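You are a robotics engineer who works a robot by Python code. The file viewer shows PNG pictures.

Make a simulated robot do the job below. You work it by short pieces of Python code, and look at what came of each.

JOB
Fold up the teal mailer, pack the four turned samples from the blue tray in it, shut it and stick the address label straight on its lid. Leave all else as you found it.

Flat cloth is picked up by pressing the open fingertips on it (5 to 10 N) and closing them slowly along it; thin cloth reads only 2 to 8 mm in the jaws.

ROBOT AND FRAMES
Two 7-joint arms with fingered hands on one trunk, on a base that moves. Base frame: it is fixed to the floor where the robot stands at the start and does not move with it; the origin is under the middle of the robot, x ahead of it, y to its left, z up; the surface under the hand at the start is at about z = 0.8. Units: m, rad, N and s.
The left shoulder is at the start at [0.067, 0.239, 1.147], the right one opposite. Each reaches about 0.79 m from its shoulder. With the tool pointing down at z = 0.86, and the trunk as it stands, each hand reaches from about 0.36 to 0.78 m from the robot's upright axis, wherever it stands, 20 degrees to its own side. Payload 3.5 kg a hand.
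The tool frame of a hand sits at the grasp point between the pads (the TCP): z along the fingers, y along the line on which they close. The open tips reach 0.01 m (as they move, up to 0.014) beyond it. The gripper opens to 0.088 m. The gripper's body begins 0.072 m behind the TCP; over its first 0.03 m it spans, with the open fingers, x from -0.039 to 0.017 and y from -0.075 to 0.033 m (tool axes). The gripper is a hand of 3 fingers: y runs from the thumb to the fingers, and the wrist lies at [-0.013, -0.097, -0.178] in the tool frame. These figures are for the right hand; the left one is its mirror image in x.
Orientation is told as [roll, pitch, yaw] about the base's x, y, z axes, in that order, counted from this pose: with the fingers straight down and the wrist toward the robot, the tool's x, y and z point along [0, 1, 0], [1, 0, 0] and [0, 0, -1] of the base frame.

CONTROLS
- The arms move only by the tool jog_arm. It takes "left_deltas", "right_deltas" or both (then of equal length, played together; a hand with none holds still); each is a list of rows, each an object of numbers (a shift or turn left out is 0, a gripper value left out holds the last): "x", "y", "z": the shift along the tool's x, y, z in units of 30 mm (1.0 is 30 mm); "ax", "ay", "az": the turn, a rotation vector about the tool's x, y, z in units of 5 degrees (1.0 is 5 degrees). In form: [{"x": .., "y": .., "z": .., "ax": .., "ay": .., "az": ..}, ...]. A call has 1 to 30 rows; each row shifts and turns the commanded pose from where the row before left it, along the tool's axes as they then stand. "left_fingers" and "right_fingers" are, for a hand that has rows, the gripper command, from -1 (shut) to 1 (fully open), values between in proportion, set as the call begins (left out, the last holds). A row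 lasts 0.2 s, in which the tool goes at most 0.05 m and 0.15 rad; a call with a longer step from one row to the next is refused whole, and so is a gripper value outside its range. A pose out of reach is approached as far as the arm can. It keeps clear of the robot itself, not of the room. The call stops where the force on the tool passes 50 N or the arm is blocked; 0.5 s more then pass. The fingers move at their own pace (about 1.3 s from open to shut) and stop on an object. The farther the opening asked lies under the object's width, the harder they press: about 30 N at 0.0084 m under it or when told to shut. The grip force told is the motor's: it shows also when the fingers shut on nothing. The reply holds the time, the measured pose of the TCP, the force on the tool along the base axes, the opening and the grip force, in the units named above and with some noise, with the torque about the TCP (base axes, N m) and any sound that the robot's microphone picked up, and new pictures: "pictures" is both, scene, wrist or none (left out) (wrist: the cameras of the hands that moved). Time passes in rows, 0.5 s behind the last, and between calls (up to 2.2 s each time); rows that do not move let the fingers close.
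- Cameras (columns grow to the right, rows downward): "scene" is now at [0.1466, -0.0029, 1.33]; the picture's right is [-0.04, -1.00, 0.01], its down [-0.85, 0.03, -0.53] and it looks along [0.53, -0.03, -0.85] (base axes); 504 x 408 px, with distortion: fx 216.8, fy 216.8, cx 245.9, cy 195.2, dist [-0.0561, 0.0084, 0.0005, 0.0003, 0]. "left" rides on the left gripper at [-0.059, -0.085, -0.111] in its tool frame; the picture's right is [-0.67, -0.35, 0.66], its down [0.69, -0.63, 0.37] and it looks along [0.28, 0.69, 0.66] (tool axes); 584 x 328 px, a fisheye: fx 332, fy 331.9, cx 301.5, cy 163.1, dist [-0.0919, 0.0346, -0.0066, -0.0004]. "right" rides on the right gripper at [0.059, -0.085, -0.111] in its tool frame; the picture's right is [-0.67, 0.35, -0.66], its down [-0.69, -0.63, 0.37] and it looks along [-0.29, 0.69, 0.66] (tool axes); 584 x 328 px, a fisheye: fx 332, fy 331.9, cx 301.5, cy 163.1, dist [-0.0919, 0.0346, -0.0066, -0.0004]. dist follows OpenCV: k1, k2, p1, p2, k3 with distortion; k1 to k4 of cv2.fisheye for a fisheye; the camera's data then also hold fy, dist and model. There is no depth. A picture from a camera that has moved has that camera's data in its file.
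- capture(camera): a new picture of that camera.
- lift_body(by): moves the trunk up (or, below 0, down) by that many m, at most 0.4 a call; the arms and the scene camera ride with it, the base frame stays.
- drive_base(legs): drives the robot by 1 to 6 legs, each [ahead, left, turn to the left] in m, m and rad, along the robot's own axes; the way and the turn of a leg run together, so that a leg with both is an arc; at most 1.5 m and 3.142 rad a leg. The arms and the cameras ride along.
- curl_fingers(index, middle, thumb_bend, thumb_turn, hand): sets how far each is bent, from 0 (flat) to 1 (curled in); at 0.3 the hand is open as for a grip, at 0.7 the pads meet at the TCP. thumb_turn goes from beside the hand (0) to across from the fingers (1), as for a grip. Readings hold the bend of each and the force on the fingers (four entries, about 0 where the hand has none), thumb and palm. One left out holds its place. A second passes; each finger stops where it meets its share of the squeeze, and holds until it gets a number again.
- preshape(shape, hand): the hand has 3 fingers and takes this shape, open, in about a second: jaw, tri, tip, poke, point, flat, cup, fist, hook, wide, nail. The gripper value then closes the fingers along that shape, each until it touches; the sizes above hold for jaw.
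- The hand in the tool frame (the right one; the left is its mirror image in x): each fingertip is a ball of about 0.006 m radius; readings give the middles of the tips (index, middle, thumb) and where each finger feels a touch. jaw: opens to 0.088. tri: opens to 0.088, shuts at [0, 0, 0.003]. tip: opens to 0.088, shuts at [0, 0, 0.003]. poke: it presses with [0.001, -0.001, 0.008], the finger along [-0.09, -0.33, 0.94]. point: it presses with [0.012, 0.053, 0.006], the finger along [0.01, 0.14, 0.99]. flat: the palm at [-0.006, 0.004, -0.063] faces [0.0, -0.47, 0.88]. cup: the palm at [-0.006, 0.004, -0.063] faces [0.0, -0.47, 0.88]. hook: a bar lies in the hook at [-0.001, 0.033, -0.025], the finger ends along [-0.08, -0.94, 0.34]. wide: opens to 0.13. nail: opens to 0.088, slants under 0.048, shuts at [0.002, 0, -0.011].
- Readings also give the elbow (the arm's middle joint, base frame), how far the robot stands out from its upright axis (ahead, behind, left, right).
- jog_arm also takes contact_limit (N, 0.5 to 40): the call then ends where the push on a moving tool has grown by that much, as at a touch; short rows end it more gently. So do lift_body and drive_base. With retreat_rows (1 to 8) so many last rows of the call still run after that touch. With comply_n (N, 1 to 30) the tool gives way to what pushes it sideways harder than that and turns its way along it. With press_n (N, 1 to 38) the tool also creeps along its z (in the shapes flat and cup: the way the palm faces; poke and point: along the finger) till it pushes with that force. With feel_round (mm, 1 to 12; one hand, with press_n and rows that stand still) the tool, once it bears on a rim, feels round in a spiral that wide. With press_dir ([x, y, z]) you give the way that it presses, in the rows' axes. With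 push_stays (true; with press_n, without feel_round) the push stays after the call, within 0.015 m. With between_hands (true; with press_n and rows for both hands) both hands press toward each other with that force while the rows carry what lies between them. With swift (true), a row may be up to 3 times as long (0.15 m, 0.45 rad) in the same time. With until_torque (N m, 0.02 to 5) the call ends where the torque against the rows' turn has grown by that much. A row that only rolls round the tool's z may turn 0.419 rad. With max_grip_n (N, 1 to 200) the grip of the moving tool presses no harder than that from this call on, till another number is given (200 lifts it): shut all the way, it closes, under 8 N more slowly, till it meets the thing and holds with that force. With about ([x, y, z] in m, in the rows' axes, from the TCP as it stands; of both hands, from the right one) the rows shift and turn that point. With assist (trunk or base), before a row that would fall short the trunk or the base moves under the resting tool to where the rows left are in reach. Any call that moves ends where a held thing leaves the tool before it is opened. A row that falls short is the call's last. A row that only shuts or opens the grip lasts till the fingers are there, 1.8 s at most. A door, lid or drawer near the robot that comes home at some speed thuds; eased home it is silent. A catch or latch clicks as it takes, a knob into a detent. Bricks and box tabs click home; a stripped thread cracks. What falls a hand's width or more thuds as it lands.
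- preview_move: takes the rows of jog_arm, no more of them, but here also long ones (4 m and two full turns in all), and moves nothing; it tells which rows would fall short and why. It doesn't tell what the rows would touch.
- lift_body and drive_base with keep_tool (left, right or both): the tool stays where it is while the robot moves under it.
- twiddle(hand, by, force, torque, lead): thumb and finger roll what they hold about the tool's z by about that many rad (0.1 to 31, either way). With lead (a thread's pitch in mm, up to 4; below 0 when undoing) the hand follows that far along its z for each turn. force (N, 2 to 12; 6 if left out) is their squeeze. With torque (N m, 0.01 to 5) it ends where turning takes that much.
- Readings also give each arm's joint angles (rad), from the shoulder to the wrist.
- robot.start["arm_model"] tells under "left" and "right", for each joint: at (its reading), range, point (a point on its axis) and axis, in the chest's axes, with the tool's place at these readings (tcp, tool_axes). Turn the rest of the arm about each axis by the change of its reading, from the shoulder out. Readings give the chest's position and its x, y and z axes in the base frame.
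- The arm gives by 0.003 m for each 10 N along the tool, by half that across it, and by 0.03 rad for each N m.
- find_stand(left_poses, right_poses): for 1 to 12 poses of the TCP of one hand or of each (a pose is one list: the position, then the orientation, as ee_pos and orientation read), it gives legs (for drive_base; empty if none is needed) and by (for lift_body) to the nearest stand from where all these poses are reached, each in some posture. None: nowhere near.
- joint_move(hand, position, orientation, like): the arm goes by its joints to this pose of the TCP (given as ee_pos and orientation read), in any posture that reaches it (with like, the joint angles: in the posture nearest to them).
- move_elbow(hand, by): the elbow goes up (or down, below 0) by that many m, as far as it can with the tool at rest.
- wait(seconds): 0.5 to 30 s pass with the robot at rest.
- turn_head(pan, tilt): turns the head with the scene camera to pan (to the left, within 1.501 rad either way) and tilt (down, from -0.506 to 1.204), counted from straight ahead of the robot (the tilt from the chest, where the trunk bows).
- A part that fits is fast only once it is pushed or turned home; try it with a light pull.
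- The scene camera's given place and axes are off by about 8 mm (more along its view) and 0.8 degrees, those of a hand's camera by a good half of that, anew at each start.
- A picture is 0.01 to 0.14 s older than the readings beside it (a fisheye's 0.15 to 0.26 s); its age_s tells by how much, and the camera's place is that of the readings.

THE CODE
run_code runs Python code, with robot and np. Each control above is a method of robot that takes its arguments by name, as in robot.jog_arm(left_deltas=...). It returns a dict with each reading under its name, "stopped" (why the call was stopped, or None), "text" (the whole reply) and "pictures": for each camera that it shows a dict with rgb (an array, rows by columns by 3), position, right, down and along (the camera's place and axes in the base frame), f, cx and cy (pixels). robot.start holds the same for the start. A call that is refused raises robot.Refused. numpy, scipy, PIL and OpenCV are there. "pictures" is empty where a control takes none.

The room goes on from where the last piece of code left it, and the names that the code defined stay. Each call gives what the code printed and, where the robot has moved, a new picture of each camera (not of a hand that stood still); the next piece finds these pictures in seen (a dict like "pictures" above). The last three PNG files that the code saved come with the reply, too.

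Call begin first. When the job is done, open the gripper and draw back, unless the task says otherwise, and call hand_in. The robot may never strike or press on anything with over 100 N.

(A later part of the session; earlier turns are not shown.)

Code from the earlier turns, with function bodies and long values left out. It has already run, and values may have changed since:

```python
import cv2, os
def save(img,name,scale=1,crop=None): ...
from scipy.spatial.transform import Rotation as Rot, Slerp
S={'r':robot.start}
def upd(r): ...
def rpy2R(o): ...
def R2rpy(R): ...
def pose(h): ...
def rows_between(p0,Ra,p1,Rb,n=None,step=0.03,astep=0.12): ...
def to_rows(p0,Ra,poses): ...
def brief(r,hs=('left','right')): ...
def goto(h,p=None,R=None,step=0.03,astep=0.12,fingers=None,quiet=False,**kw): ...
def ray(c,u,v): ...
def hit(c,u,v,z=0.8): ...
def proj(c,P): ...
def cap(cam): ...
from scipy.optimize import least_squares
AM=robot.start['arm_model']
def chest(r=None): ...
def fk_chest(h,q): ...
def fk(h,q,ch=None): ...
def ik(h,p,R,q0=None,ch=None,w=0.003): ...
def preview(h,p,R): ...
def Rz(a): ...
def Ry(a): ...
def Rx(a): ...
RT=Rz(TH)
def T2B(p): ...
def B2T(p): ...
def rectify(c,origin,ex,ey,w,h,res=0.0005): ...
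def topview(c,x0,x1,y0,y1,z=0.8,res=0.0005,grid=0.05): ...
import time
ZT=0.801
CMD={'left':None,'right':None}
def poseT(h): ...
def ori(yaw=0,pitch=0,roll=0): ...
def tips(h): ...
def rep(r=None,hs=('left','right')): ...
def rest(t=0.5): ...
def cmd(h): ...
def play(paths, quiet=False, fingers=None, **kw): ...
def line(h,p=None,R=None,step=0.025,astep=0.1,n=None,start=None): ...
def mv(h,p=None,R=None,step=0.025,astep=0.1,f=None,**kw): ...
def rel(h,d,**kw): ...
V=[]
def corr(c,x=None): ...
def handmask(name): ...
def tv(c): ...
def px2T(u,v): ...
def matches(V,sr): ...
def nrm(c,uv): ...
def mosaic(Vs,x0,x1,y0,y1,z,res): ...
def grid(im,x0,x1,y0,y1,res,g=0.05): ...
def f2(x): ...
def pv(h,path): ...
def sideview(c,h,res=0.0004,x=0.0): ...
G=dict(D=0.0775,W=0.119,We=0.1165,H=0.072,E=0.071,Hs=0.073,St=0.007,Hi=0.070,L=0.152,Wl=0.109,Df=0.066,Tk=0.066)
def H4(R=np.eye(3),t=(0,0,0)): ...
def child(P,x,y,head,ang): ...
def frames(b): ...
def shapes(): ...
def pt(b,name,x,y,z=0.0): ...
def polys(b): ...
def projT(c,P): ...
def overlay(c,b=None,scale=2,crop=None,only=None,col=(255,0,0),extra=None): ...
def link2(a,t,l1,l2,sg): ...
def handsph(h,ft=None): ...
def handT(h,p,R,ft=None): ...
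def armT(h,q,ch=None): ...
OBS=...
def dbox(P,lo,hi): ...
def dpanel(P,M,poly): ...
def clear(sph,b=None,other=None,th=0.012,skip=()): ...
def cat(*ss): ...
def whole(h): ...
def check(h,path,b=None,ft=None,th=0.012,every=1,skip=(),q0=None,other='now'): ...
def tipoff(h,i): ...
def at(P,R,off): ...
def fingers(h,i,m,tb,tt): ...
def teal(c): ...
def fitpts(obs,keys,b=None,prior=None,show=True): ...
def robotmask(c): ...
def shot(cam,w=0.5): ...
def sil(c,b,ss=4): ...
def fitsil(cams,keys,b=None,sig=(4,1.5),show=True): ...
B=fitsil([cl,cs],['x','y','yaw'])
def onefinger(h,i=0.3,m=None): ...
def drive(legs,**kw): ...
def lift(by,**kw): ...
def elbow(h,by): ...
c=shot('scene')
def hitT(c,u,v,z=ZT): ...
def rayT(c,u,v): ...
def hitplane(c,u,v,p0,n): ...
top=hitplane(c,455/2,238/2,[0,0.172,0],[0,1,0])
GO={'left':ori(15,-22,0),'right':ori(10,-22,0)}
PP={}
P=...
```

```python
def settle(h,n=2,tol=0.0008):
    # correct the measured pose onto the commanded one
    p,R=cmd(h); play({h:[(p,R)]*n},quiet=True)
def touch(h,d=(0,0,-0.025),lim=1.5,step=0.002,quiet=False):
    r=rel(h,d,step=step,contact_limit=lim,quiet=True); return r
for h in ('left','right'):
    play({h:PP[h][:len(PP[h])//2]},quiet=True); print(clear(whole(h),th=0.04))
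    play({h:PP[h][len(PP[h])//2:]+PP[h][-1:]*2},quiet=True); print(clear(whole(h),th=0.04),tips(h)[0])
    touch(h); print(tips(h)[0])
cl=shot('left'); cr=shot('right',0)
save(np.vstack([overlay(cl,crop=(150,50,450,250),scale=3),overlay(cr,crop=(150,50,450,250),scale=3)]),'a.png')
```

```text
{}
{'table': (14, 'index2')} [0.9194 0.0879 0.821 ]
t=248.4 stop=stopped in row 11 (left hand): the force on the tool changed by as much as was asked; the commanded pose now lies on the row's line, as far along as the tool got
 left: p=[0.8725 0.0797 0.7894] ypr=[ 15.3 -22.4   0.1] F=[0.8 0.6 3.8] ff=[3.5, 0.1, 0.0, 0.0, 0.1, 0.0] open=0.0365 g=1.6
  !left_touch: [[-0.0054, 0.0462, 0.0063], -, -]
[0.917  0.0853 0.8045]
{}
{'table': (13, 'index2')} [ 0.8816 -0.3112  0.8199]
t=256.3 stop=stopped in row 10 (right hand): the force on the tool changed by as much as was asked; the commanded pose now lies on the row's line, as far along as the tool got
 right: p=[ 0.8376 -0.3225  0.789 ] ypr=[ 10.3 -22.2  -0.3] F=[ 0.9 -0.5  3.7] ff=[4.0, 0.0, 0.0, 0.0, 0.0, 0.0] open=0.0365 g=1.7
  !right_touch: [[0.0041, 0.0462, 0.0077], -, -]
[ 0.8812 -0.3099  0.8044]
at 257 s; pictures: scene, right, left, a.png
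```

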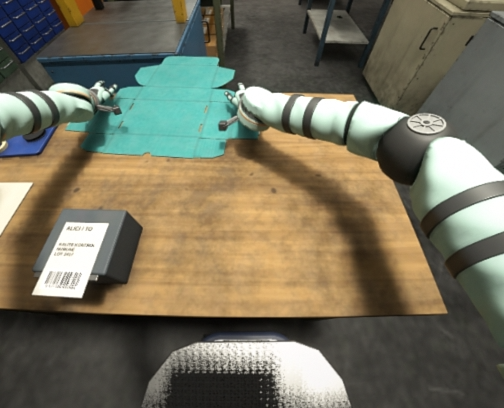

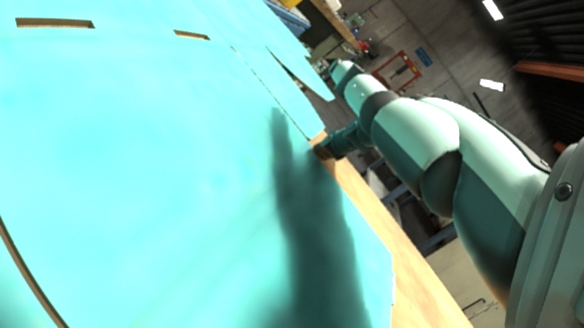

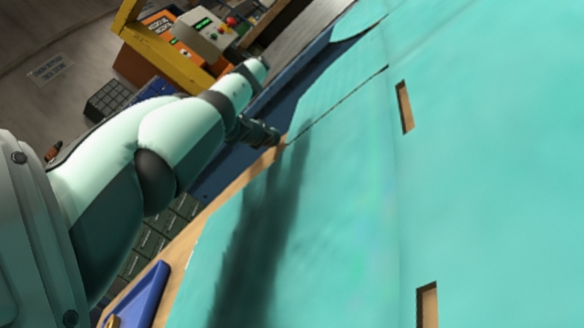

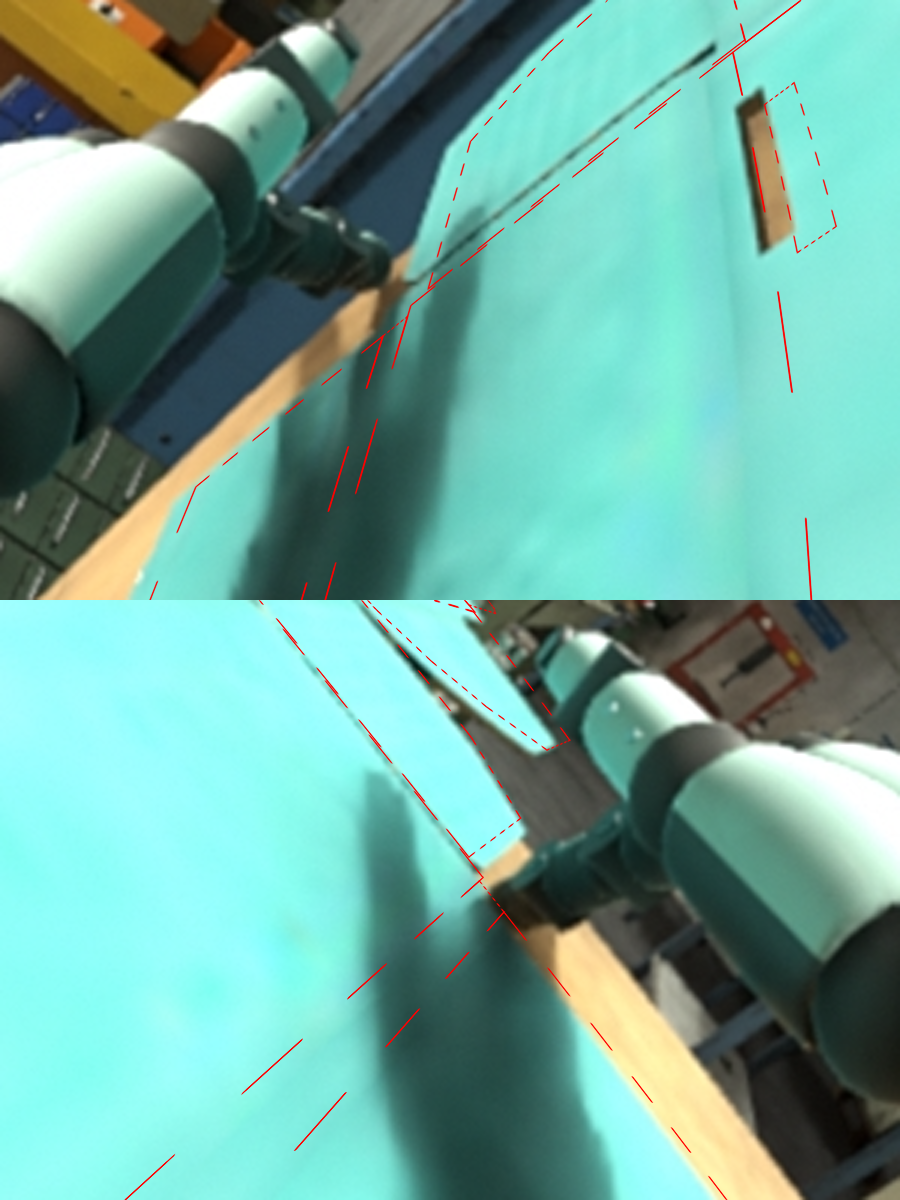

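```python
G['E']=0.073
def carry(b0,b1,n,hs=('left','right'),rot=True):
    M0=frames(b0)['base']; out={h:[] for h in hs}
    for i in range(1,n+1):
        t=i/n; b=dict(b0,**{k:b0[k]*(1-t)+b1[k]*t for k in ('x','y','z','yaw')}); D=frames(b)['base']@np.linalg.inv(M0)
        for h in hs:
            p,R=cmd(h); out[h].append((D[:3,:3]@p+D[:3,3],D[:3,:3]@R))
    return out
b1=dict(B,x=0.755,y=-0.125,yaw=-3.5)
dn=list(cmd('left')[1].T@[0,0,-1])
r=play(carry(B,b1,12),press_n=2.5,press_dir=dn)
cs=shot('scene'); B=fitsil([cs],['x','y','yaw'],b1)
print(tips('left')[0],tips('right')[0],clear(whole('left'),th=0.05))
save(overlay(cs,scale=4,crop=(40,40,300,200)),'a.png')
```

```text
t=259.7 stop=None
 left: p=[0.8072 0.0611 0.7864] ypr=[ 17.1 -22.9  -0.2] F=[0.6 0.  3.9] ff=[4.8, 0.0, 0.0, 0.0, 0.0, 0.0] open=0.0356 g=2.7
 right: p=[ 0.7823 -0.3428  0.7918] ypr=[ 11.6 -22.2  -0.4] F=[2.  1.6 6.7] ff=[6.3, 0.0, 0.0, 0.0, 0.0, 0.0] open=0.0368 g=3.3
  !left_touch: [[-0.0063, 0.0482, 0.0049], -, -]
  !right_touch: [[0.0046, 0.0447, 0.0057], -, -]
{'x': 0.7651, 'y': -0.127, 'yaw': -2.5} err 18.1
[0.8493 0.0695 0.8039] [ 0.8298 -0.3276  0.8067] {'card2': (48, 'fore'), 'card3': (35, 'fore'), 'table': (-3, 'index2')}
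at 260 s; pictures: scene, right, left, a.png
```

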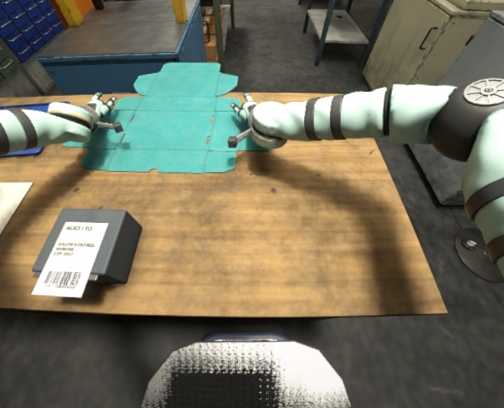

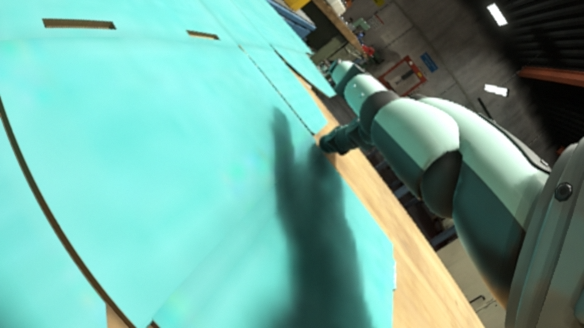

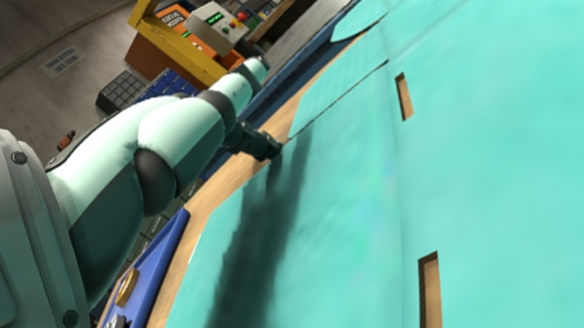

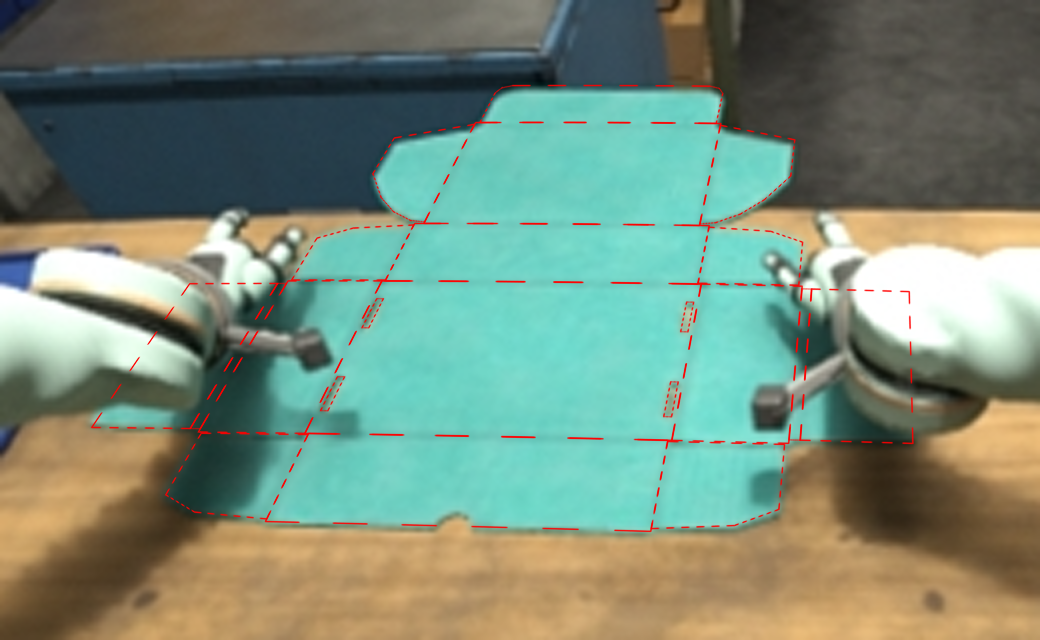

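```python
def seat(h,P,R,i=0,above=0.012,lim=1.2,check_=True):
    off=tipoff(h,i); P=np.array([P[0],P[1],ZT+0.006+above])
    path=line(h,*at(P,R,off),step=0.015)
    if check_: check(h,path,None,th=0.03,skip=('table',),every=2)
    play({h:path+path[-1:]*2},quiet=True); touch(h,(0,0,-above-0.01),lim,step=0.0015); 
GO={'left':ori(15,-5,0),'right':ori(5,-5,0)}
for h,sg in (('left',1),('right',-1)):
    rel(h,[0.004,0,0.015],step=0.01,quiet=True)
for h,sg in (('left',1),('right',-1)):
    seat(h,pt(B,'base',0.088,sg*0.1995),GO[h]); print(tips(h)[0])
def drag(b1,hs=('left','right'),step=0.004,Fz=2.0,seg=0.035):
    global B
    d=np.hypot(b1['x']-B['x'],b1['y']-B['y'])+abs(np.radians(b1['yaw']-B['yaw']))*0.2; m=max(1,int(np.ceil(d/seg))); b0=dict(B); prev=b0
    for k in range(1,m+1):
        b=dict(b0,**{q:b0[q]+(b1[q]-b0[q])*k/m for q in ('x','y','yaw')})
        paths=carry(prev,b,max(2,int(np.ceil(d/m/step))),hs)
        for h in hs:
            f=S['r'][h+'_finger forces'][0]; dz=np.clip((f-Fz)*0.0005,-0.0012,0.0012)
            paths[h]=[(p+[0,0,dz],R) for p,R in paths[h]]
        r=play(paths,quiet=True); prev=b
        print(k,[(tips(h)[0].round(4).tolist(),r[h+'_finger forces'][0]) for h in hs])
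        if r['stopped'] or 'short' in r['text']: break
    return prev
b1=drag(dict(B,x=0.70,y=-0.16,yaw=-1.5))
cs=shot('scene'); B=fitsil([cs],['x','y','yaw'],b1)
def inbox(P,b=None,name='base'):
    M=frames(b or B)[name]; return (np.array(P)-M[:3,3])@M[:3,:3]
print(inbox(tips('left')[0]),inbox(tips('right')[0]),clear(whole('left'),th=0.05))
```

```text
left ikerr 0.0002 q [ 1.82  1.12 -1.83  1.05  1.62 -0.74  1.02] {}
t=266.1 stop=stopped in row 8 (left hand): the force on the tool changed by as much as was asked; the commanded pose now lies on the row's line, as far along as the tool got
 left: p=[0.8149 0.059  0.8031] ypr=[15.  -4.2  0. ] F=[0.5 0.1 0.7] ff=[0.8, 0.0, 0.0, 0.1, 0.0, 0.0] open=0.0358 g=0.5
  !left_touch: [[-0.0042, 0.0499, 0.0072], -, -]
[0.8638 0.0669 0.8051]
right ikerr 0.0001 q [ 1.96  0.49 -1.72  1.04 -2.22  1.   -2.24] {}
t=270.7 stop=stopped in row 12 (right hand): the force on the tool changed by as much as was asked; the commanded pose now lies on the row's line, as far along as the tool got
 right: p=[ 0.7953 -0.3399  0.8027] ypr=[ 5.2 -5.3 -0.1] F=[ 1.8 -0.1  4.8] ff=[4.6, 0.0, 0.0, 0.1, 0.1, 0.1] open=0.0375 g=2.3
  !right_touch: [[0.0056, 0.0441, 0.0078], -, -]
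[ 0.8398 -0.331   0.803 ]
1 [([0.8435, 0.0558, 0.8049], 0.2), ([0.8155, -0.3399, 0.8049], 4.0)]
2 [([0.8167, 0.0464, 0.8042], 2.0), ([0.798, -0.3509, 0.8063], 2.6)]
3 [([0.7965, 0.038, 0.8045], 0.6), ([0.7757, -0.3615, 0.8084], 2.8)]
{'x': 0.7155, 'y': -0.1583, 'yaw': 0.2} err 18.3
[0.0787 0.1943 0.0024] [ 0.0589 -0.204   0.0044] {'card3': (45, 'fore'), 'table': (-3, 'index2')}
at 277 s; pictures: scene, right, left
```

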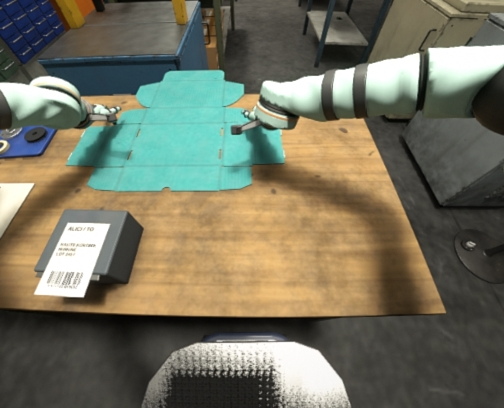

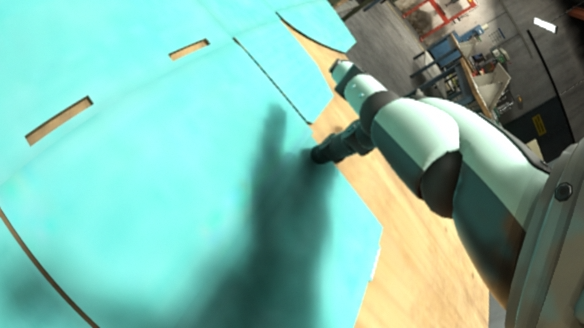

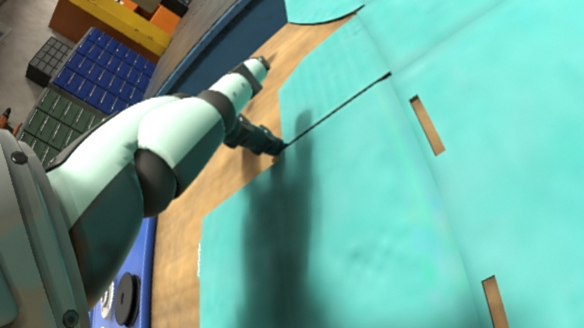

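```python
rel('right',[0,0,0.012],step=0.01,quiet=True)
seat('right',pt(B,'base',0.083,-0.1985),GO['right'],lim=1.0); print(tips('right')[0])
def drag(b1,hs=('left','right'),step=0.004,zt=0.8043,seg=0.035):
    d=np.hypot(b1['x']-B['x'],b1['y']-B['y'])+abs(np.radians(b1['yaw']-B['yaw']))*0.2; m=max(1,int(np.ceil(d/seg))); b0=dict(B); prev=b0
    for k in range(1,m+1):
        b=dict(b0,**{q:b0[q]+(b1[q]-b0[q])*k/m for q in ('x','y','yaw')})
        paths=carry(prev,b,max(2,int(np.ceil(d/m/step))),hs)
        for h in hs:
            f=S['r'][h+'_finger forces'][0]; dz=np.clip((zt-tips(h)[0][2])*0.7,-0.001,0.001)
            if f>6: dz=0.0005
            paths[h]=[(p+[0,0,dz],R) for p,R in paths[h]]
        r=play(paths,quiet=True); prev=b
        print(k,[(tips(h)[0].round(4).tolist(),r[h+'_finger forces'][0]) for h in hs])
        if r['stopped'] or 'short' in r['text']: break
    return prev
b1=drag(dict(B,x=0.66,y=-0.26,yaw=0))
cs=shot('scene'); B=fitsil([cs],['x','y','yaw'],b1)
print(inbox(tips('left')[0]),inbox(tips('right')[0]),clear(whole('left'),th=0.05))
```

```text
right ikerr 0.0 q [ 2.02  0.66 -1.83  1.39 -2.32  1.   -1.99] {}
t=282.0 stop=stopped in row 11 (right hand): the force on the tool changed by as much as was asked; the commanded pose now lies on the row's line, as far along as the tool got
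 right: p=[ 0.7478 -0.367   0.8047] ypr=[ 4.9 -4.6 -0.1] F=[1.8 0.5 3.5] ff=[4.1, 0.0, 0.0, 0.1, 0.0, 0.1] open=0.0376 g=1.8
  !right_touch: [[0.0034, 0.043, 0.0082], -, -]
[ 0.7924 -0.3589  0.8041]
1 [([0.785, 0.0112, 0.8066], 2.5), ([0.7829, -0.3828, 0.8052], 0.0)]
2 [([0.7715, -0.014, 0.8068], 2.7), ([0.7698, -0.4061, 0.8053], 0.1)]
3 [([0.7573, -0.0398, 0.8069], 4.0), ([0.7627, -0.432, 0.8095], 0.1)]
4 [([0.7466, -0.0624, 0.8066], 5.8), ([0.7382, -0.4553, 0.8046], 2.2)]
{'x': 0.6633, 'y': -0.2479, 'yaw': -0.6} err 32.2
[0.0814 0.186  0.0046] [ 0.0813 -0.2136  0.0045] {'table': (0, 'index2')}
at 292 s; pictures: scene, right, left
```

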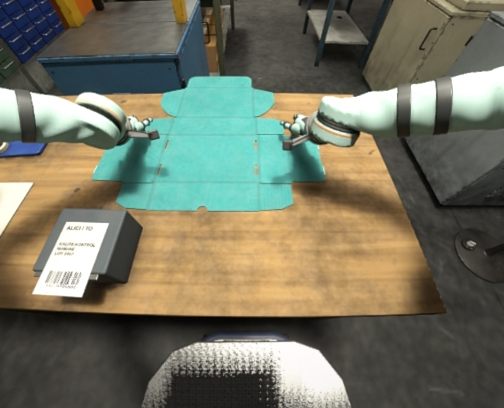

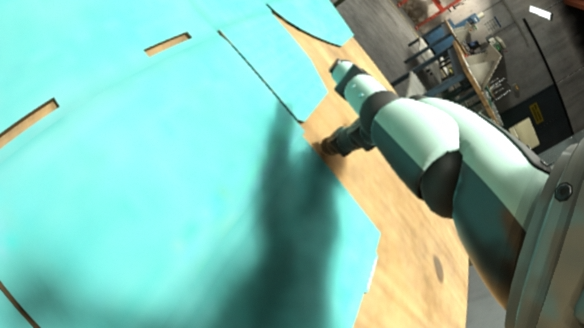

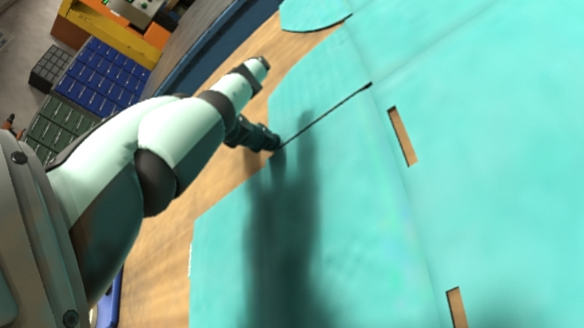

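```python
for h in ('left','right'): rel(h,[0.003,0,0.04],step=0.015,quiet=True)
drive([[-0.04,-0.17,0]]); rest()
cs=shot('scene'); B=fitsil([cs],['x','y','yaw'])
GO={'left':ori(-5,-3,0),'right':ori(0,-3,0)}
seat('left',pt(B,'base',0.085,0.2005),GO['left'],lim=1.0); seat('right',pt(B,'base',0.084,-0.1985),GO['right'],lim=1.0)
b1=drag(dict(B,x=0.58,y=-0.44,yaw=0),zt=0.8045,step=0.003)
cs=shot('scene'); B=fitsil([cs],['x','y','yaw'],b1)
print(inbox(tips('left')[0]),inbox(tips('right')[0]),clear(whole('left'),th=0.05))
```

```text
base [ 0.0213 -0.5132] 0.4 None
{'x': 0.6625, 'y': -0.2486, 'yaw': -0.5} err 26.7
left ikerr 0.0001 q [ 1.73  1.42 -1.75  1.18  2.15 -0.63  0.08] {}
t=305.1 stop=stopped in row 13 (left hand): the force on the tool changed by as much as was asked; the commanded pose now lies on the row's line, as far along as the tool got
 left: p=[ 0.704  -0.0377  0.8047] ypr=[-4.8 -3.3 -0.3] F=[ 0.3 -0.3  1.2] ff=[1.1, 0.0, 0.1, 0.1, 0.1, 0.1] open=0.0357 g=0.6
  !left_touch: [[-0.006, 0.0466, 0.0071], -, -]
right ikerr 0.0 q [ 2.04  0.38 -1.8   1.16 -2.25  1.16 -1.99] {}
t=311.6 stop=stopped in row 11 (right hand): the force on the tool changed by as much as was asked; the commanded pose now lies on the row's line, as far along as the tool got
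 right: p=[ 0.6959 -0.4539  0.8036] ypr=[ 0.1 -2.9  0.1] F=[-0.3 -0.1  0.5] ff=[0.3, 0.0, 0.1, 0.0, 0.0, 0.0] open=0.0354 g=0.1
  !left_touch: [[-0.0057, 0.0478, 0.0075], -, -]
  !right_touch: [[0.0064, 0.0501, 0.0071], -, -]
1 [([0.7389, -0.0767, 0.8051], 1.6), ([0.7333, -0.4775, 0.8047], 0.6)]
2 [([0.7261, -0.1046, 0.8046], 2.2), ([0.718, -0.5032, 0.8051], 0.4)]
3 [([0.7159, -0.1329, 0.8045], 2.4), ([0.7015, -0.5299, 0.8044], 2.5)]
4 [([0.7047, -0.1598, 0.8041], 3.1), ([0.6965, -0.559, 0.8054], 0.2)]
5 [([0.6924, -0.1873, 0.8054], 2.2), ([0.6844, -0.5863, 0.8057], 0.2)]
6 [([0.6808, -0.2165, 0.8034], 3.1), ([0.6728, -0.6131, 0.8061], 0.2)]
7 [([0.6704, -0.2436, 0.8036], 3.1), ([0.6606, -0.6414, 0.8048], 1.9)]
{'x': 0.5849, 'y': -0.4384, 'yaw': -1.0} err 41.1
[0.082  0.196  0.0016] [ 0.0787 -0.2015  0.0033] {'table': (-3, 'index2')}
at 331 s; pictures: scene, right, left
```

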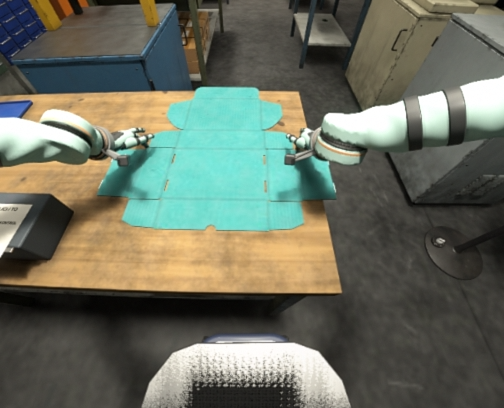

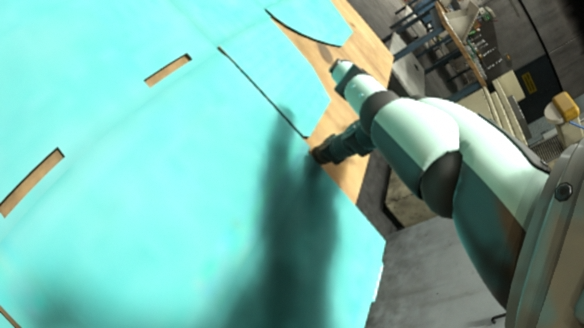

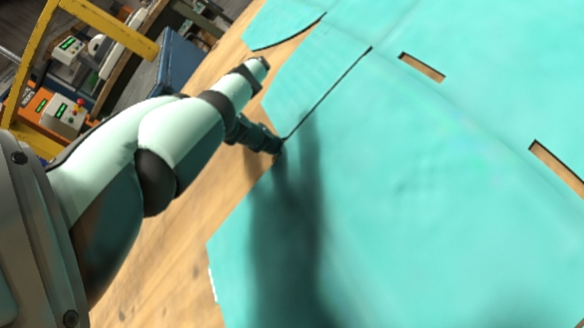

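```python
for h in ('left','right'): rel(h,[0.003,0,0.08],step=0.015,quiet=True)
lift(0.08); rest(); rep()
rng=np.random.default_rng(0)
def ikel(h,p,R,q0,elz=None,ch=None):
    rg=np.array(AM[h]['range']); q0=np.clip(q0,rg[:,0]+0.051,rg[:,1]-0.051)
    def f(q):
        pp,RR,P=fk(h,q,ch); return np.r_[pp-T2B(p),0.2*Rot.from_matrix((RT@R).T@RR).as_rotvec(),0.02*(P[3][2]-elz)]
    s=least_squares(f,q0,bounds=(rg[:,0]+0.05,rg[:,1]-0.05),max_nfev=40)
    return s.x,np.linalg.norm(s.fun[:6]),fk(h,s.x,ch)[2][3]@RT
t0=time.time()
for pit in (0,35):
  for yaw in (-90,-60,-30,0,30,60,90,120):
    out=[]
    for q0 in ([1.4,0.8,-1.2,1.8,-2.3,1.5,-2.0],[1.4,0.8,-1.2,1.8,0.8,-1.5,1.0],[1.4,0.8,-1.2,1.8,2.5,1.5,2.0]):
        q,e,el=ikel('right',np.array([0.55,-0.6,0.87]),ori(yaw,pit,0),np.array(q0),1.1)
        out.append(f"{q.round(1)} z{el[2]:.2f}" if e<0.003 else '-')
    print(pit,yaw,*out,sep=' | ')
print(time.time()-t0)
```

```text
chest [ 0.0486 -0.5084  1.1237] [0.9439, 0.2814, -0.1727] None
t=337.5 stop=None
 left: p=[ 0.6218 -0.2333  0.9592] ypr=[-4.  -3.2 -0.4] F=[-0.3 -0.   0.8] ff=[0.1, 0.1, 0.0, 0.1, 0.0, 0.1] open=0.0357 g=0.0
 right: p=[ 0.615  -0.6459  0.9642] ypr=[ 0.8 -3.  -0.3] F=[-0.5 -0.4 -0.4] ff=[0.1, 0.0, 0.1, 0.1, 0.1, 0.0] open=0.0358 g=0.1
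0 | -90 | [ 1.6  0.5 -1.5  1.3 -2.8  2.5 -1.4] z1.11 | - | -
0 | -60 | [ 1.7  0.6 -1.5  1.6 -2.8  2.2 -1.5] z1.13 | [ 0.8 -0.4 -0.1  1.6  0.1 -2.6  2.1] z0.90 | -
0 | -30 | [ 1.6  0.7 -1.6  1.8 -2.8  1.9 -1.7] z1.14 | [ 1.4  0.7 -1.2  1.8  1.5 -2.2  2.7] z1.06 | [ 0.7 -0.4 -0.1  1.8  1.6  2.2  2.9] z0.88
0 | 0 | [ 1.5  0.9 -1.4  2.  -2.8  1.5 -2. ] z1.12 | [ 1.4  0.9 -1.4  2.   1.2 -1.6  2. ] z1.10 | [ 0.7  0.2 -0.4  1.9  2.4  2.2  3. ] z0.88
0 | 30 | [ 1.4  1.  -1.3  1.9 -2.5  1.1 -2.5] z1.10 | [ 1.4  1.  -1.3  1.9  1.2 -1.1  1.2] z1.10 | [ 0.7  0.2 -0.2  1.9  2.8  2.1  2.5] z0.87
0 | 60 | - | [ 1.4  1.  -1.3  1.8  1.7 -0.9  0.3] z1.10 | [ 0.9 -0.4  0.5  1.8  2.2  2.5  1.1] z0.90
0 | 90 | [ 2.1  0.8 -2.4  1.5 -2.8 -0.7 -1.6] z1.24 | [ 1.4  0.9 -1.3  1.5  2.3 -1.1 -0.6] z1.10 | [ 0.9 -0.   0.3  1.5  2.5  2.8  0.7] z0.91
0 | 120 | [ 2.   0.6 -2.3  1.2 -2.8 -1.2 -1.7] z1.21 | [ 1.5  0.8 -1.3  1.2  2.6 -1.5 -1. ] z1.10 | -
35 | -90 | [ 1.5  0.8 -1.3  1.6 -2.3  1.8 -1. ] z1.10 | - | [ 2.   0.8 -2.   1.6  2.2 -1.2  3. ] z1.22
35 | -60 | [ 1.5  0.8 -1.3  1.5 -2.3  1.8 -1.6] z1.10 | [ 1.5  0.8 -1.3  1.5  2.  -1.8  2.7] z1.10 | [ 1.5  0.8 -1.3  1.5  2.  -1.8  2.7] z1.10
35 | -30 | [ 1.5  0.8 -1.3  1.5 -2.2  1.8 -2.1] z1.10 | [ 1.5  0.8 -1.3  1.5  2.  -1.8  2.1] z1.10 | -
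35 | 0 | [ 1.5  0.7 -1.3  1.4 -2.2  1.8 -2.7] z1.10 | [ 1.5  0.7 -1.3  1.4  2.  -1.8  1.5] z1.10 | [ 1.1  0.4 -0.5  1.4  2.8  2.6  2.8] z0.97
35 | 30 | - | [ 1.5  0.7 -1.3  1.4  2.  -1.7  1. ] z1.10 | [ 1.1  0.3 -0.5  1.3  2.8  2.6  2.3] z0.97
35 | 60 | - | [ 1.5  0.6 -1.3  1.4  2.  -1.7  0.5] z1.10 | [ 1.1  0.3 -0.5  1.3  2.8  2.6  1.8] z0.97
35 | 90 | - | [ 1.5  0.6 -1.3  1.4  2.  -1.7  0. ] z1.10 | [ 1.1  0.3 -0.5  1.4  2.8  2.6  1.3] z0.97
35 | 120 | - | [ 1.5  0.7 -1.3  1.5  2.1 -1.8 -0.4] z1.10 | [ 1.1  0.3 -0.5  1.4  2.8  2.7  0.8] z0.97
3.0020275115966797
at 337 s; pictures: scene, right, left
```

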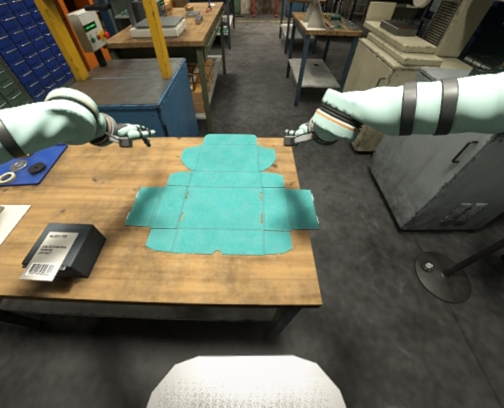

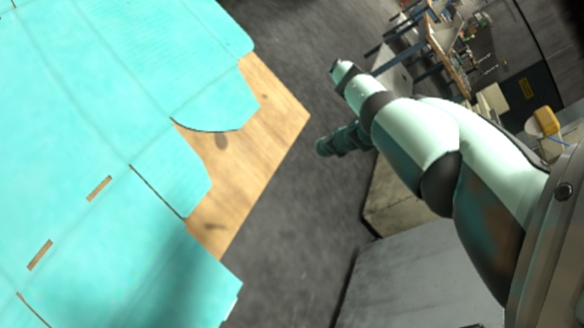

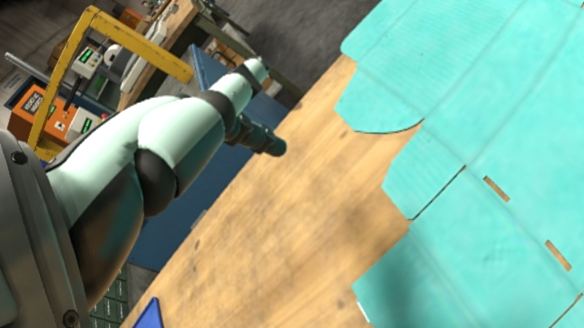

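```python
mv('right',[0.52,-0.82,1.08],ori(20,10,0),quiet=True)
def jmove(h,p,R,like=None):
    a=dict(like=[float(v) for v in like]) if like is not None else {}
    r=upd(robot.joint_move(hand=h,position=T2B(p).tolist(),orientation=R2rpy(RT@R).tolist(),**a)); CMD[h]=None; rest(); rep(r,(h,)); print(r[h+'_joint angles']); return r
q,e,el=ikel('right',np.array([0.52,-0.82,1.08]),ori(30,10,0),np.array([1.4,0.8,-1.2,1.8,1.3,-1.3,1.2]),1.15); print(q,e,el)
jmove('right',[0.52,-0.82,1.08],ori(30,10,0),q)
seat('left',pt(B,'base',0.083,0.2005),GO['left'],lim=1.0)
b1=drag(dict(B,x=0.583,y=-0.53),hs=('left',),zt=0.8045,step=0.003)
cs=shot('scene'); B=fitsil([cs],['x','y','yaw'],b1)
print(inbox(tips('left')[0]),clear(whole('left'),th=0.05))
save(topview(corr(cs),0.3,0.98,-0.9,-0.2,res=0.001),'a.png')
```

```text
t=339.8 stop=None
 right: p=[ 0.5321 -0.795   1.0631] ypr=[16.8  8.  -0.1] F=[0.5 0.2 0.3] ff=[0.0, 0.0, 0.0, 0.0, 0.0, 0.0] open=0.0358 g=0.1
  !right hand out of reach, approached as far as the arm can: row 9 (row 9: joint 7 at its end (1 is at the shoulder); short by 0.01 m and 0.017 rad)
[ 1.1684  1.4312 -0.4792  1.802   2.232  -1.8552  0.7488] 1.397147077411461e-08 [ 0.2543 -1.0079  1.15  ]
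t=344.5 stop=None
 right: p=[ 0.5197 -0.8209  1.0805] ypr=[30.3  9.9  0. ] F=[ 0.5 -0.3 -0.5] ff=[0.0, 0.0, 0.1, 0.1, 0.1, 0.1] open=0.0358 g=0.0
[1.182, 1.464, -0.506, 1.815, 2.241, -1.819, 0.728]
left ikerr 0.0 q [ 1.22  1.17 -1.33  1.64  1.06 -0.86  1.24] {}
t=350.7 stop=stopped in row 13 (left hand): the force on the tool changed by as much as was asked; the commanded pose now lies on the row's line, as far along as the tool got
 left: p=[ 0.6218 -0.2302  0.8046] ypr=[-5.2 -3.   0.3] F=[-0.1 -1.1  0.7] ff=[1.0, 0.0, 0.0, 0.0, 0.1, 0.1] open=0.0353 g=0.4
  !left_touch: [[-0.0057, 0.0484, 0.0073], -, -]
1 [([0.6678, -0.2723, 0.8041], 1.6)]
2 [([0.6686, -0.3025, 0.8048], 1.1)]
3 [([0.669, -0.3334, 0.8041], 1.9)]
{'x': 0.5826, 'y': -0.5284, 'yaw': -1.6} err 26.5
[0.0807 0.1974 0.002 ] {'table': (-3, 'index2')}
at 359 s; pictures: scene, right, left, a.png
```

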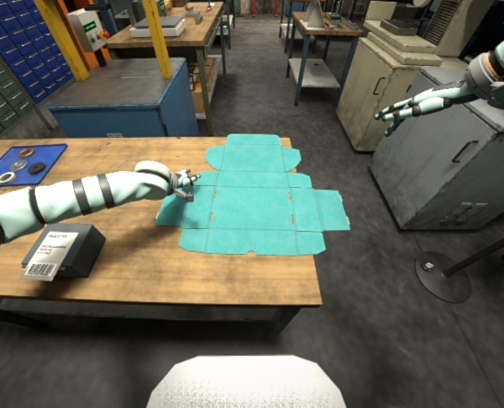

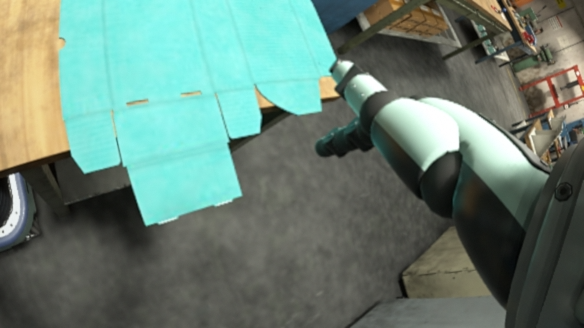

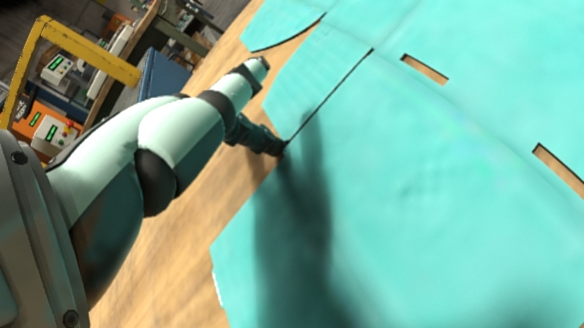

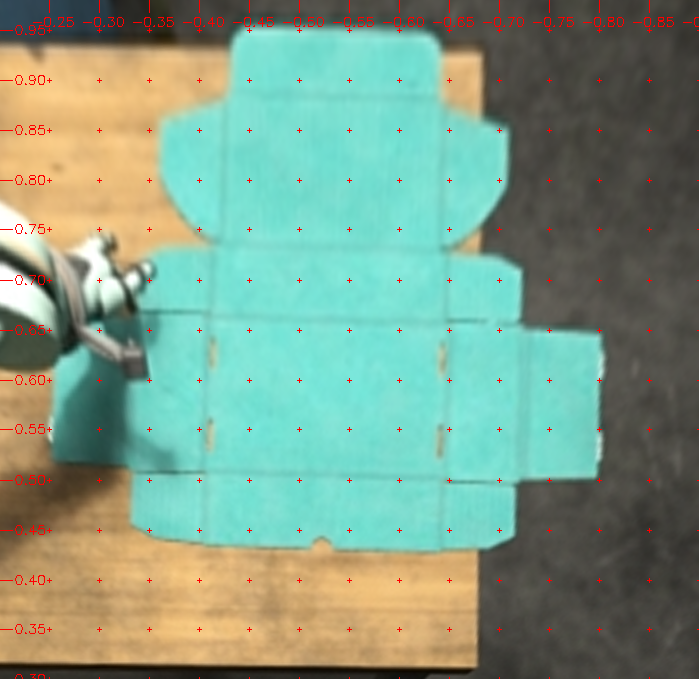

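```python
OBS['table']=([0.315,-0.681,ZT-0.035],[0.932,0.66,ZT])
for n,(u,v) in dict(pole=(443,283),poleL=(418,275),cabFL=(410,232),cabBL=(372,172),beige=(358,152),leg=(272,335)).items(): print(n,hitT(cs,u,v,0.0))
b1=drag(dict(B,x=0.578,y=-0.602),hs=('left',),zt=0.8045,step=0.003)
rel('left',[0.002,0.002,0.08],step=0.015,quiet=True)
drive([[0.0,-0.13,0]]); rest()
upd(robot.preshape(shape='jaw',hand='left')); upd(robot.preshape(shape='nail',hand='right')); mv('right',f=0.0,quiet=True)
cs=shot('scene'); B=fitsil([cs],['x','y','yaw'],b1)
print(S['r']['right_fingertips'],S['r']['left_fingertips'])
save(overlay(cs,scale=4,crop=(100,110,380,320)),'a.png')
```

```text
pole [ 0.5918 -1.715   0.    ]
poleL [ 0.6453 -1.5787  0.    ]
cabFL [ 0.9513 -1.6734  0.    ]
cabBL [ 1.5585 -1.6219  0.    ]
beige [ 1.8341 -1.5886  0.    ]
leg [ 0.3438 -0.6436  0.    ]
1 [([0.6674, -0.3571, 0.8039], 1.3)]
2 [([0.6658, -0.381, 0.8051], 1.7)]
3 [([0.6654, -0.4056, 0.8042], 1.6)]
base [ 0.021  -0.6424] 0.8 None
{'x': 0.5787, 'y': -0.6008, 'yaw': -1.7} err 16.9
[[0.0012, 0.028, -0.0107], [-0.0078, -0.0037, -0.0388], [0.0004, -0.0287, -0.0108]] [[-0.0057, 0.0496, 0.0022], [0.0085, 0.0504, 0.0028], [-0.0001, -0.0502, 0.0006]]
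at 374 s; pictures: scene, right, left, a.png
```

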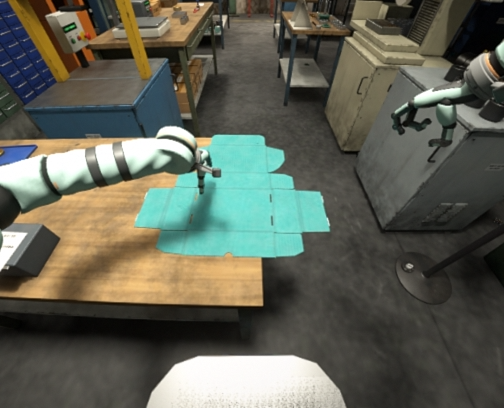

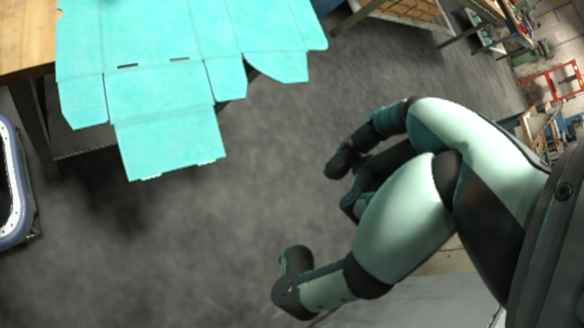

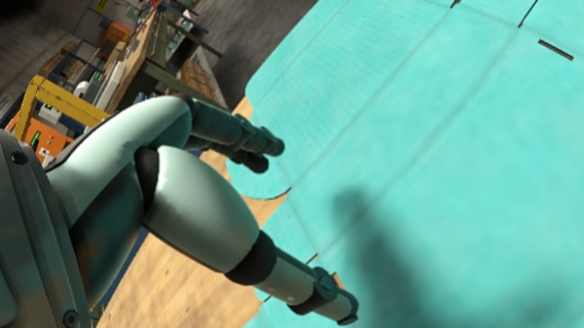

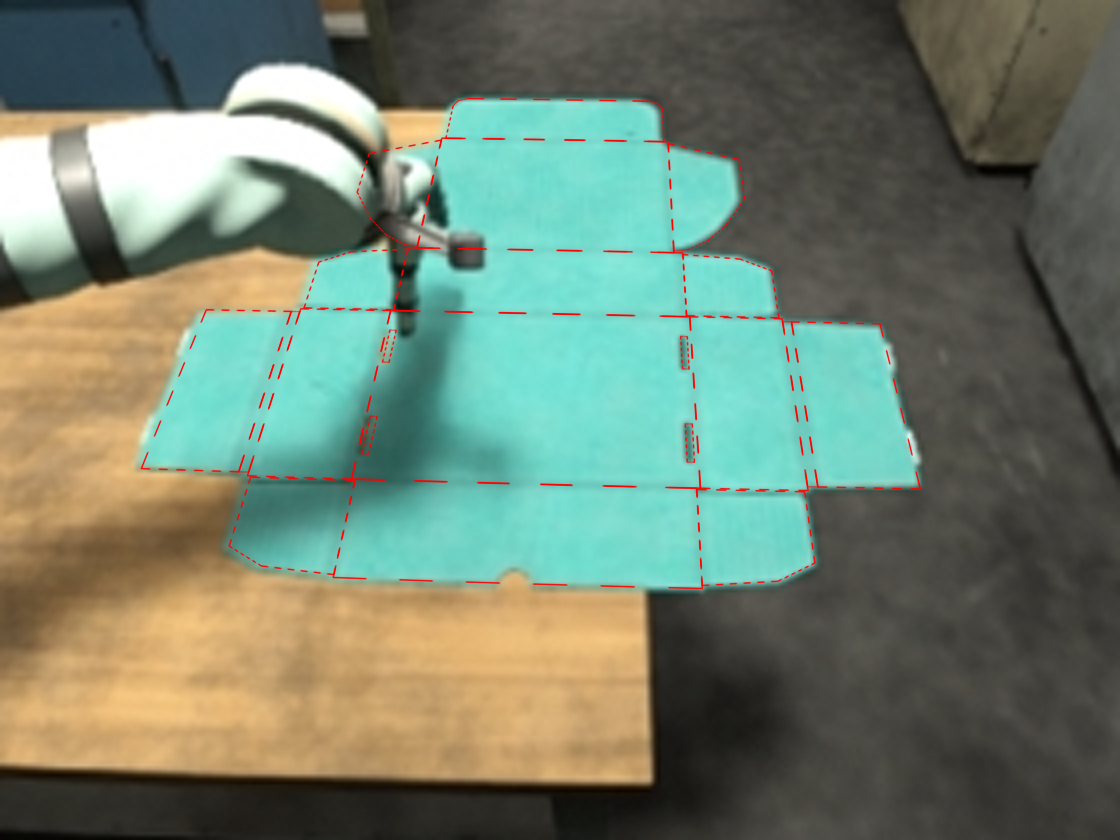

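```python
def bori(yaw=0,pitch=0,roll=0): return ori(yaw+B['yaw'],pitch,roll)
def sweep(key,angs,loc,Rf,off,panel=None,b=None):
    path=[];bs=[]
    for a in angs:
        bb=dict(b or B,**{key:float(a)}); l=loc(a) if callable(loc) else loc; R=Rf(a) if callable(Rf) else Rf
        path.append(at(pt(bb,panel or key,*l),R,off)); bs.append(bb)
    return path,bs
def poly_path(h,pts,step=0.02,astep=0.1,start=None):
    out=[]; cur=start or cmd(h)
    for p,R in pts:
        out+=line(h,p,R,step,astep,start=cur); cur=(np.array(p,float),R)
    return out
RL=bori(-70,-1,0); holdp=pt(B,'base',0.025,0.005); holdp[2]=ZT+0.012
pl=poly_path('left',[(holdp+[0,0,0.08],RL),(holdp,RL)])
qL=check('left',pl,B,every=3,th=0.02)
Lh=cat(handT('left',holdp,RL),armT('left',qL))
off=tipoff('right',2)
Rf=lambda a: bori(0,np.interp(a,[0,40,120],[-28,-22,-5]),0)
loc=lambda a:(np.interp(a,[0,45],[0.067,0.060]),0.102,-0.0075)
pf,bs=sweep('F',np.arange(-6,121,6),loc,Rf,off)
pre=[(pf[0][0]+[-0.03,-0.03,0.10],pf[0][1]),(pf[0][0]+[-0.03,0,0],pf[0][1]),pf[0]]
pa=poly_path('right',pre)
q=check('right',pa,B,every=2,th=0.02,other=Lh)
check('right',pf,bs,th=0.02,q0=q,other=Lh)
```

```text
left ikerr 0.0001 q [ 1.23  0.62 -1.05  1.26  1.83 -1.06 -0.28] {'table': (4, 'middle2', 15), 'base': (2, 'middle2', 15)}
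right ikerr 0.01 q [-0.03 -0.09 -0.57  2.09 -0.46 -1.12  0.89] {'table': (7, 'thumb2', 22), 'F': (1, 'thumb2', 23), 'FR': (11, 'thumb2', 23), 'base': (13, 'index2', 23), 'SR': (20, 'index2', 23)}
right ikerr 0.0 q [ 0.54 -0.38 -0.08  1.88  0.06 -1.81  0.68] {'table': (7, 'thumb2', 0), 'base': (13, 'index2', 0), 'F': (-5, 'thumb2', 0), 'FR': (8, 'thumb2', 0), 'SR': (20, 'index2', 0)}
at 374 s; pictures: none, as the robot has not moved
```

```python
drive([[-0.08,0,0]]); rest()
upd(robot.curl_fingers(index=0.0,middle=0.0,hand='right')); rest(0.8); print(S['r']['right_fingertips'],S['r']['right_bend'])
def sidecheck(c,h,x=0.0,res=0.0002):
    p,R=c['toolp'],c['toolR']
    im=rectify(corr(c),p+R@np.array([x,0.06,-0.09]),R@[0,-1,0],R@[0,0,1],0.14,0.11,res).copy()
    P,r,t=handsph(h)
    for a,b,n in zip(P,r,t):
        if 'thumb' in n or 'index' in n: cv2.circle(im,(int((0.06-a[1])/res),int((a[2]+0.09)/res)),int(b/res),(255,0,0),1)
    for y in np.arange(-0.08,0.061,0.01):
        for z in np.arange(-0.08,0.021,0.01): cv2.drawMarker(im,(int((0.06-y)/res),int((z+0.09)/res)),(0,0,255),cv2.MARKER_CROSS,5 if abs(y)+abs(z)>1e-6 else 15,1)
    return im
c=shot('right'); save(sidecheck(c,'right'),'a.png')
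```

```text
base [-0.0557 -0.6416] 0.5 None
[[0.0087, 0.0759, -0.0177], [-0.0085, 0.0603, -0.0065], [0.0004, -0.0287, -0.0108]] [0.07, 0.24, 0.38, 1.0]
at 379 s; pictures: scene, right, left, a.png
```

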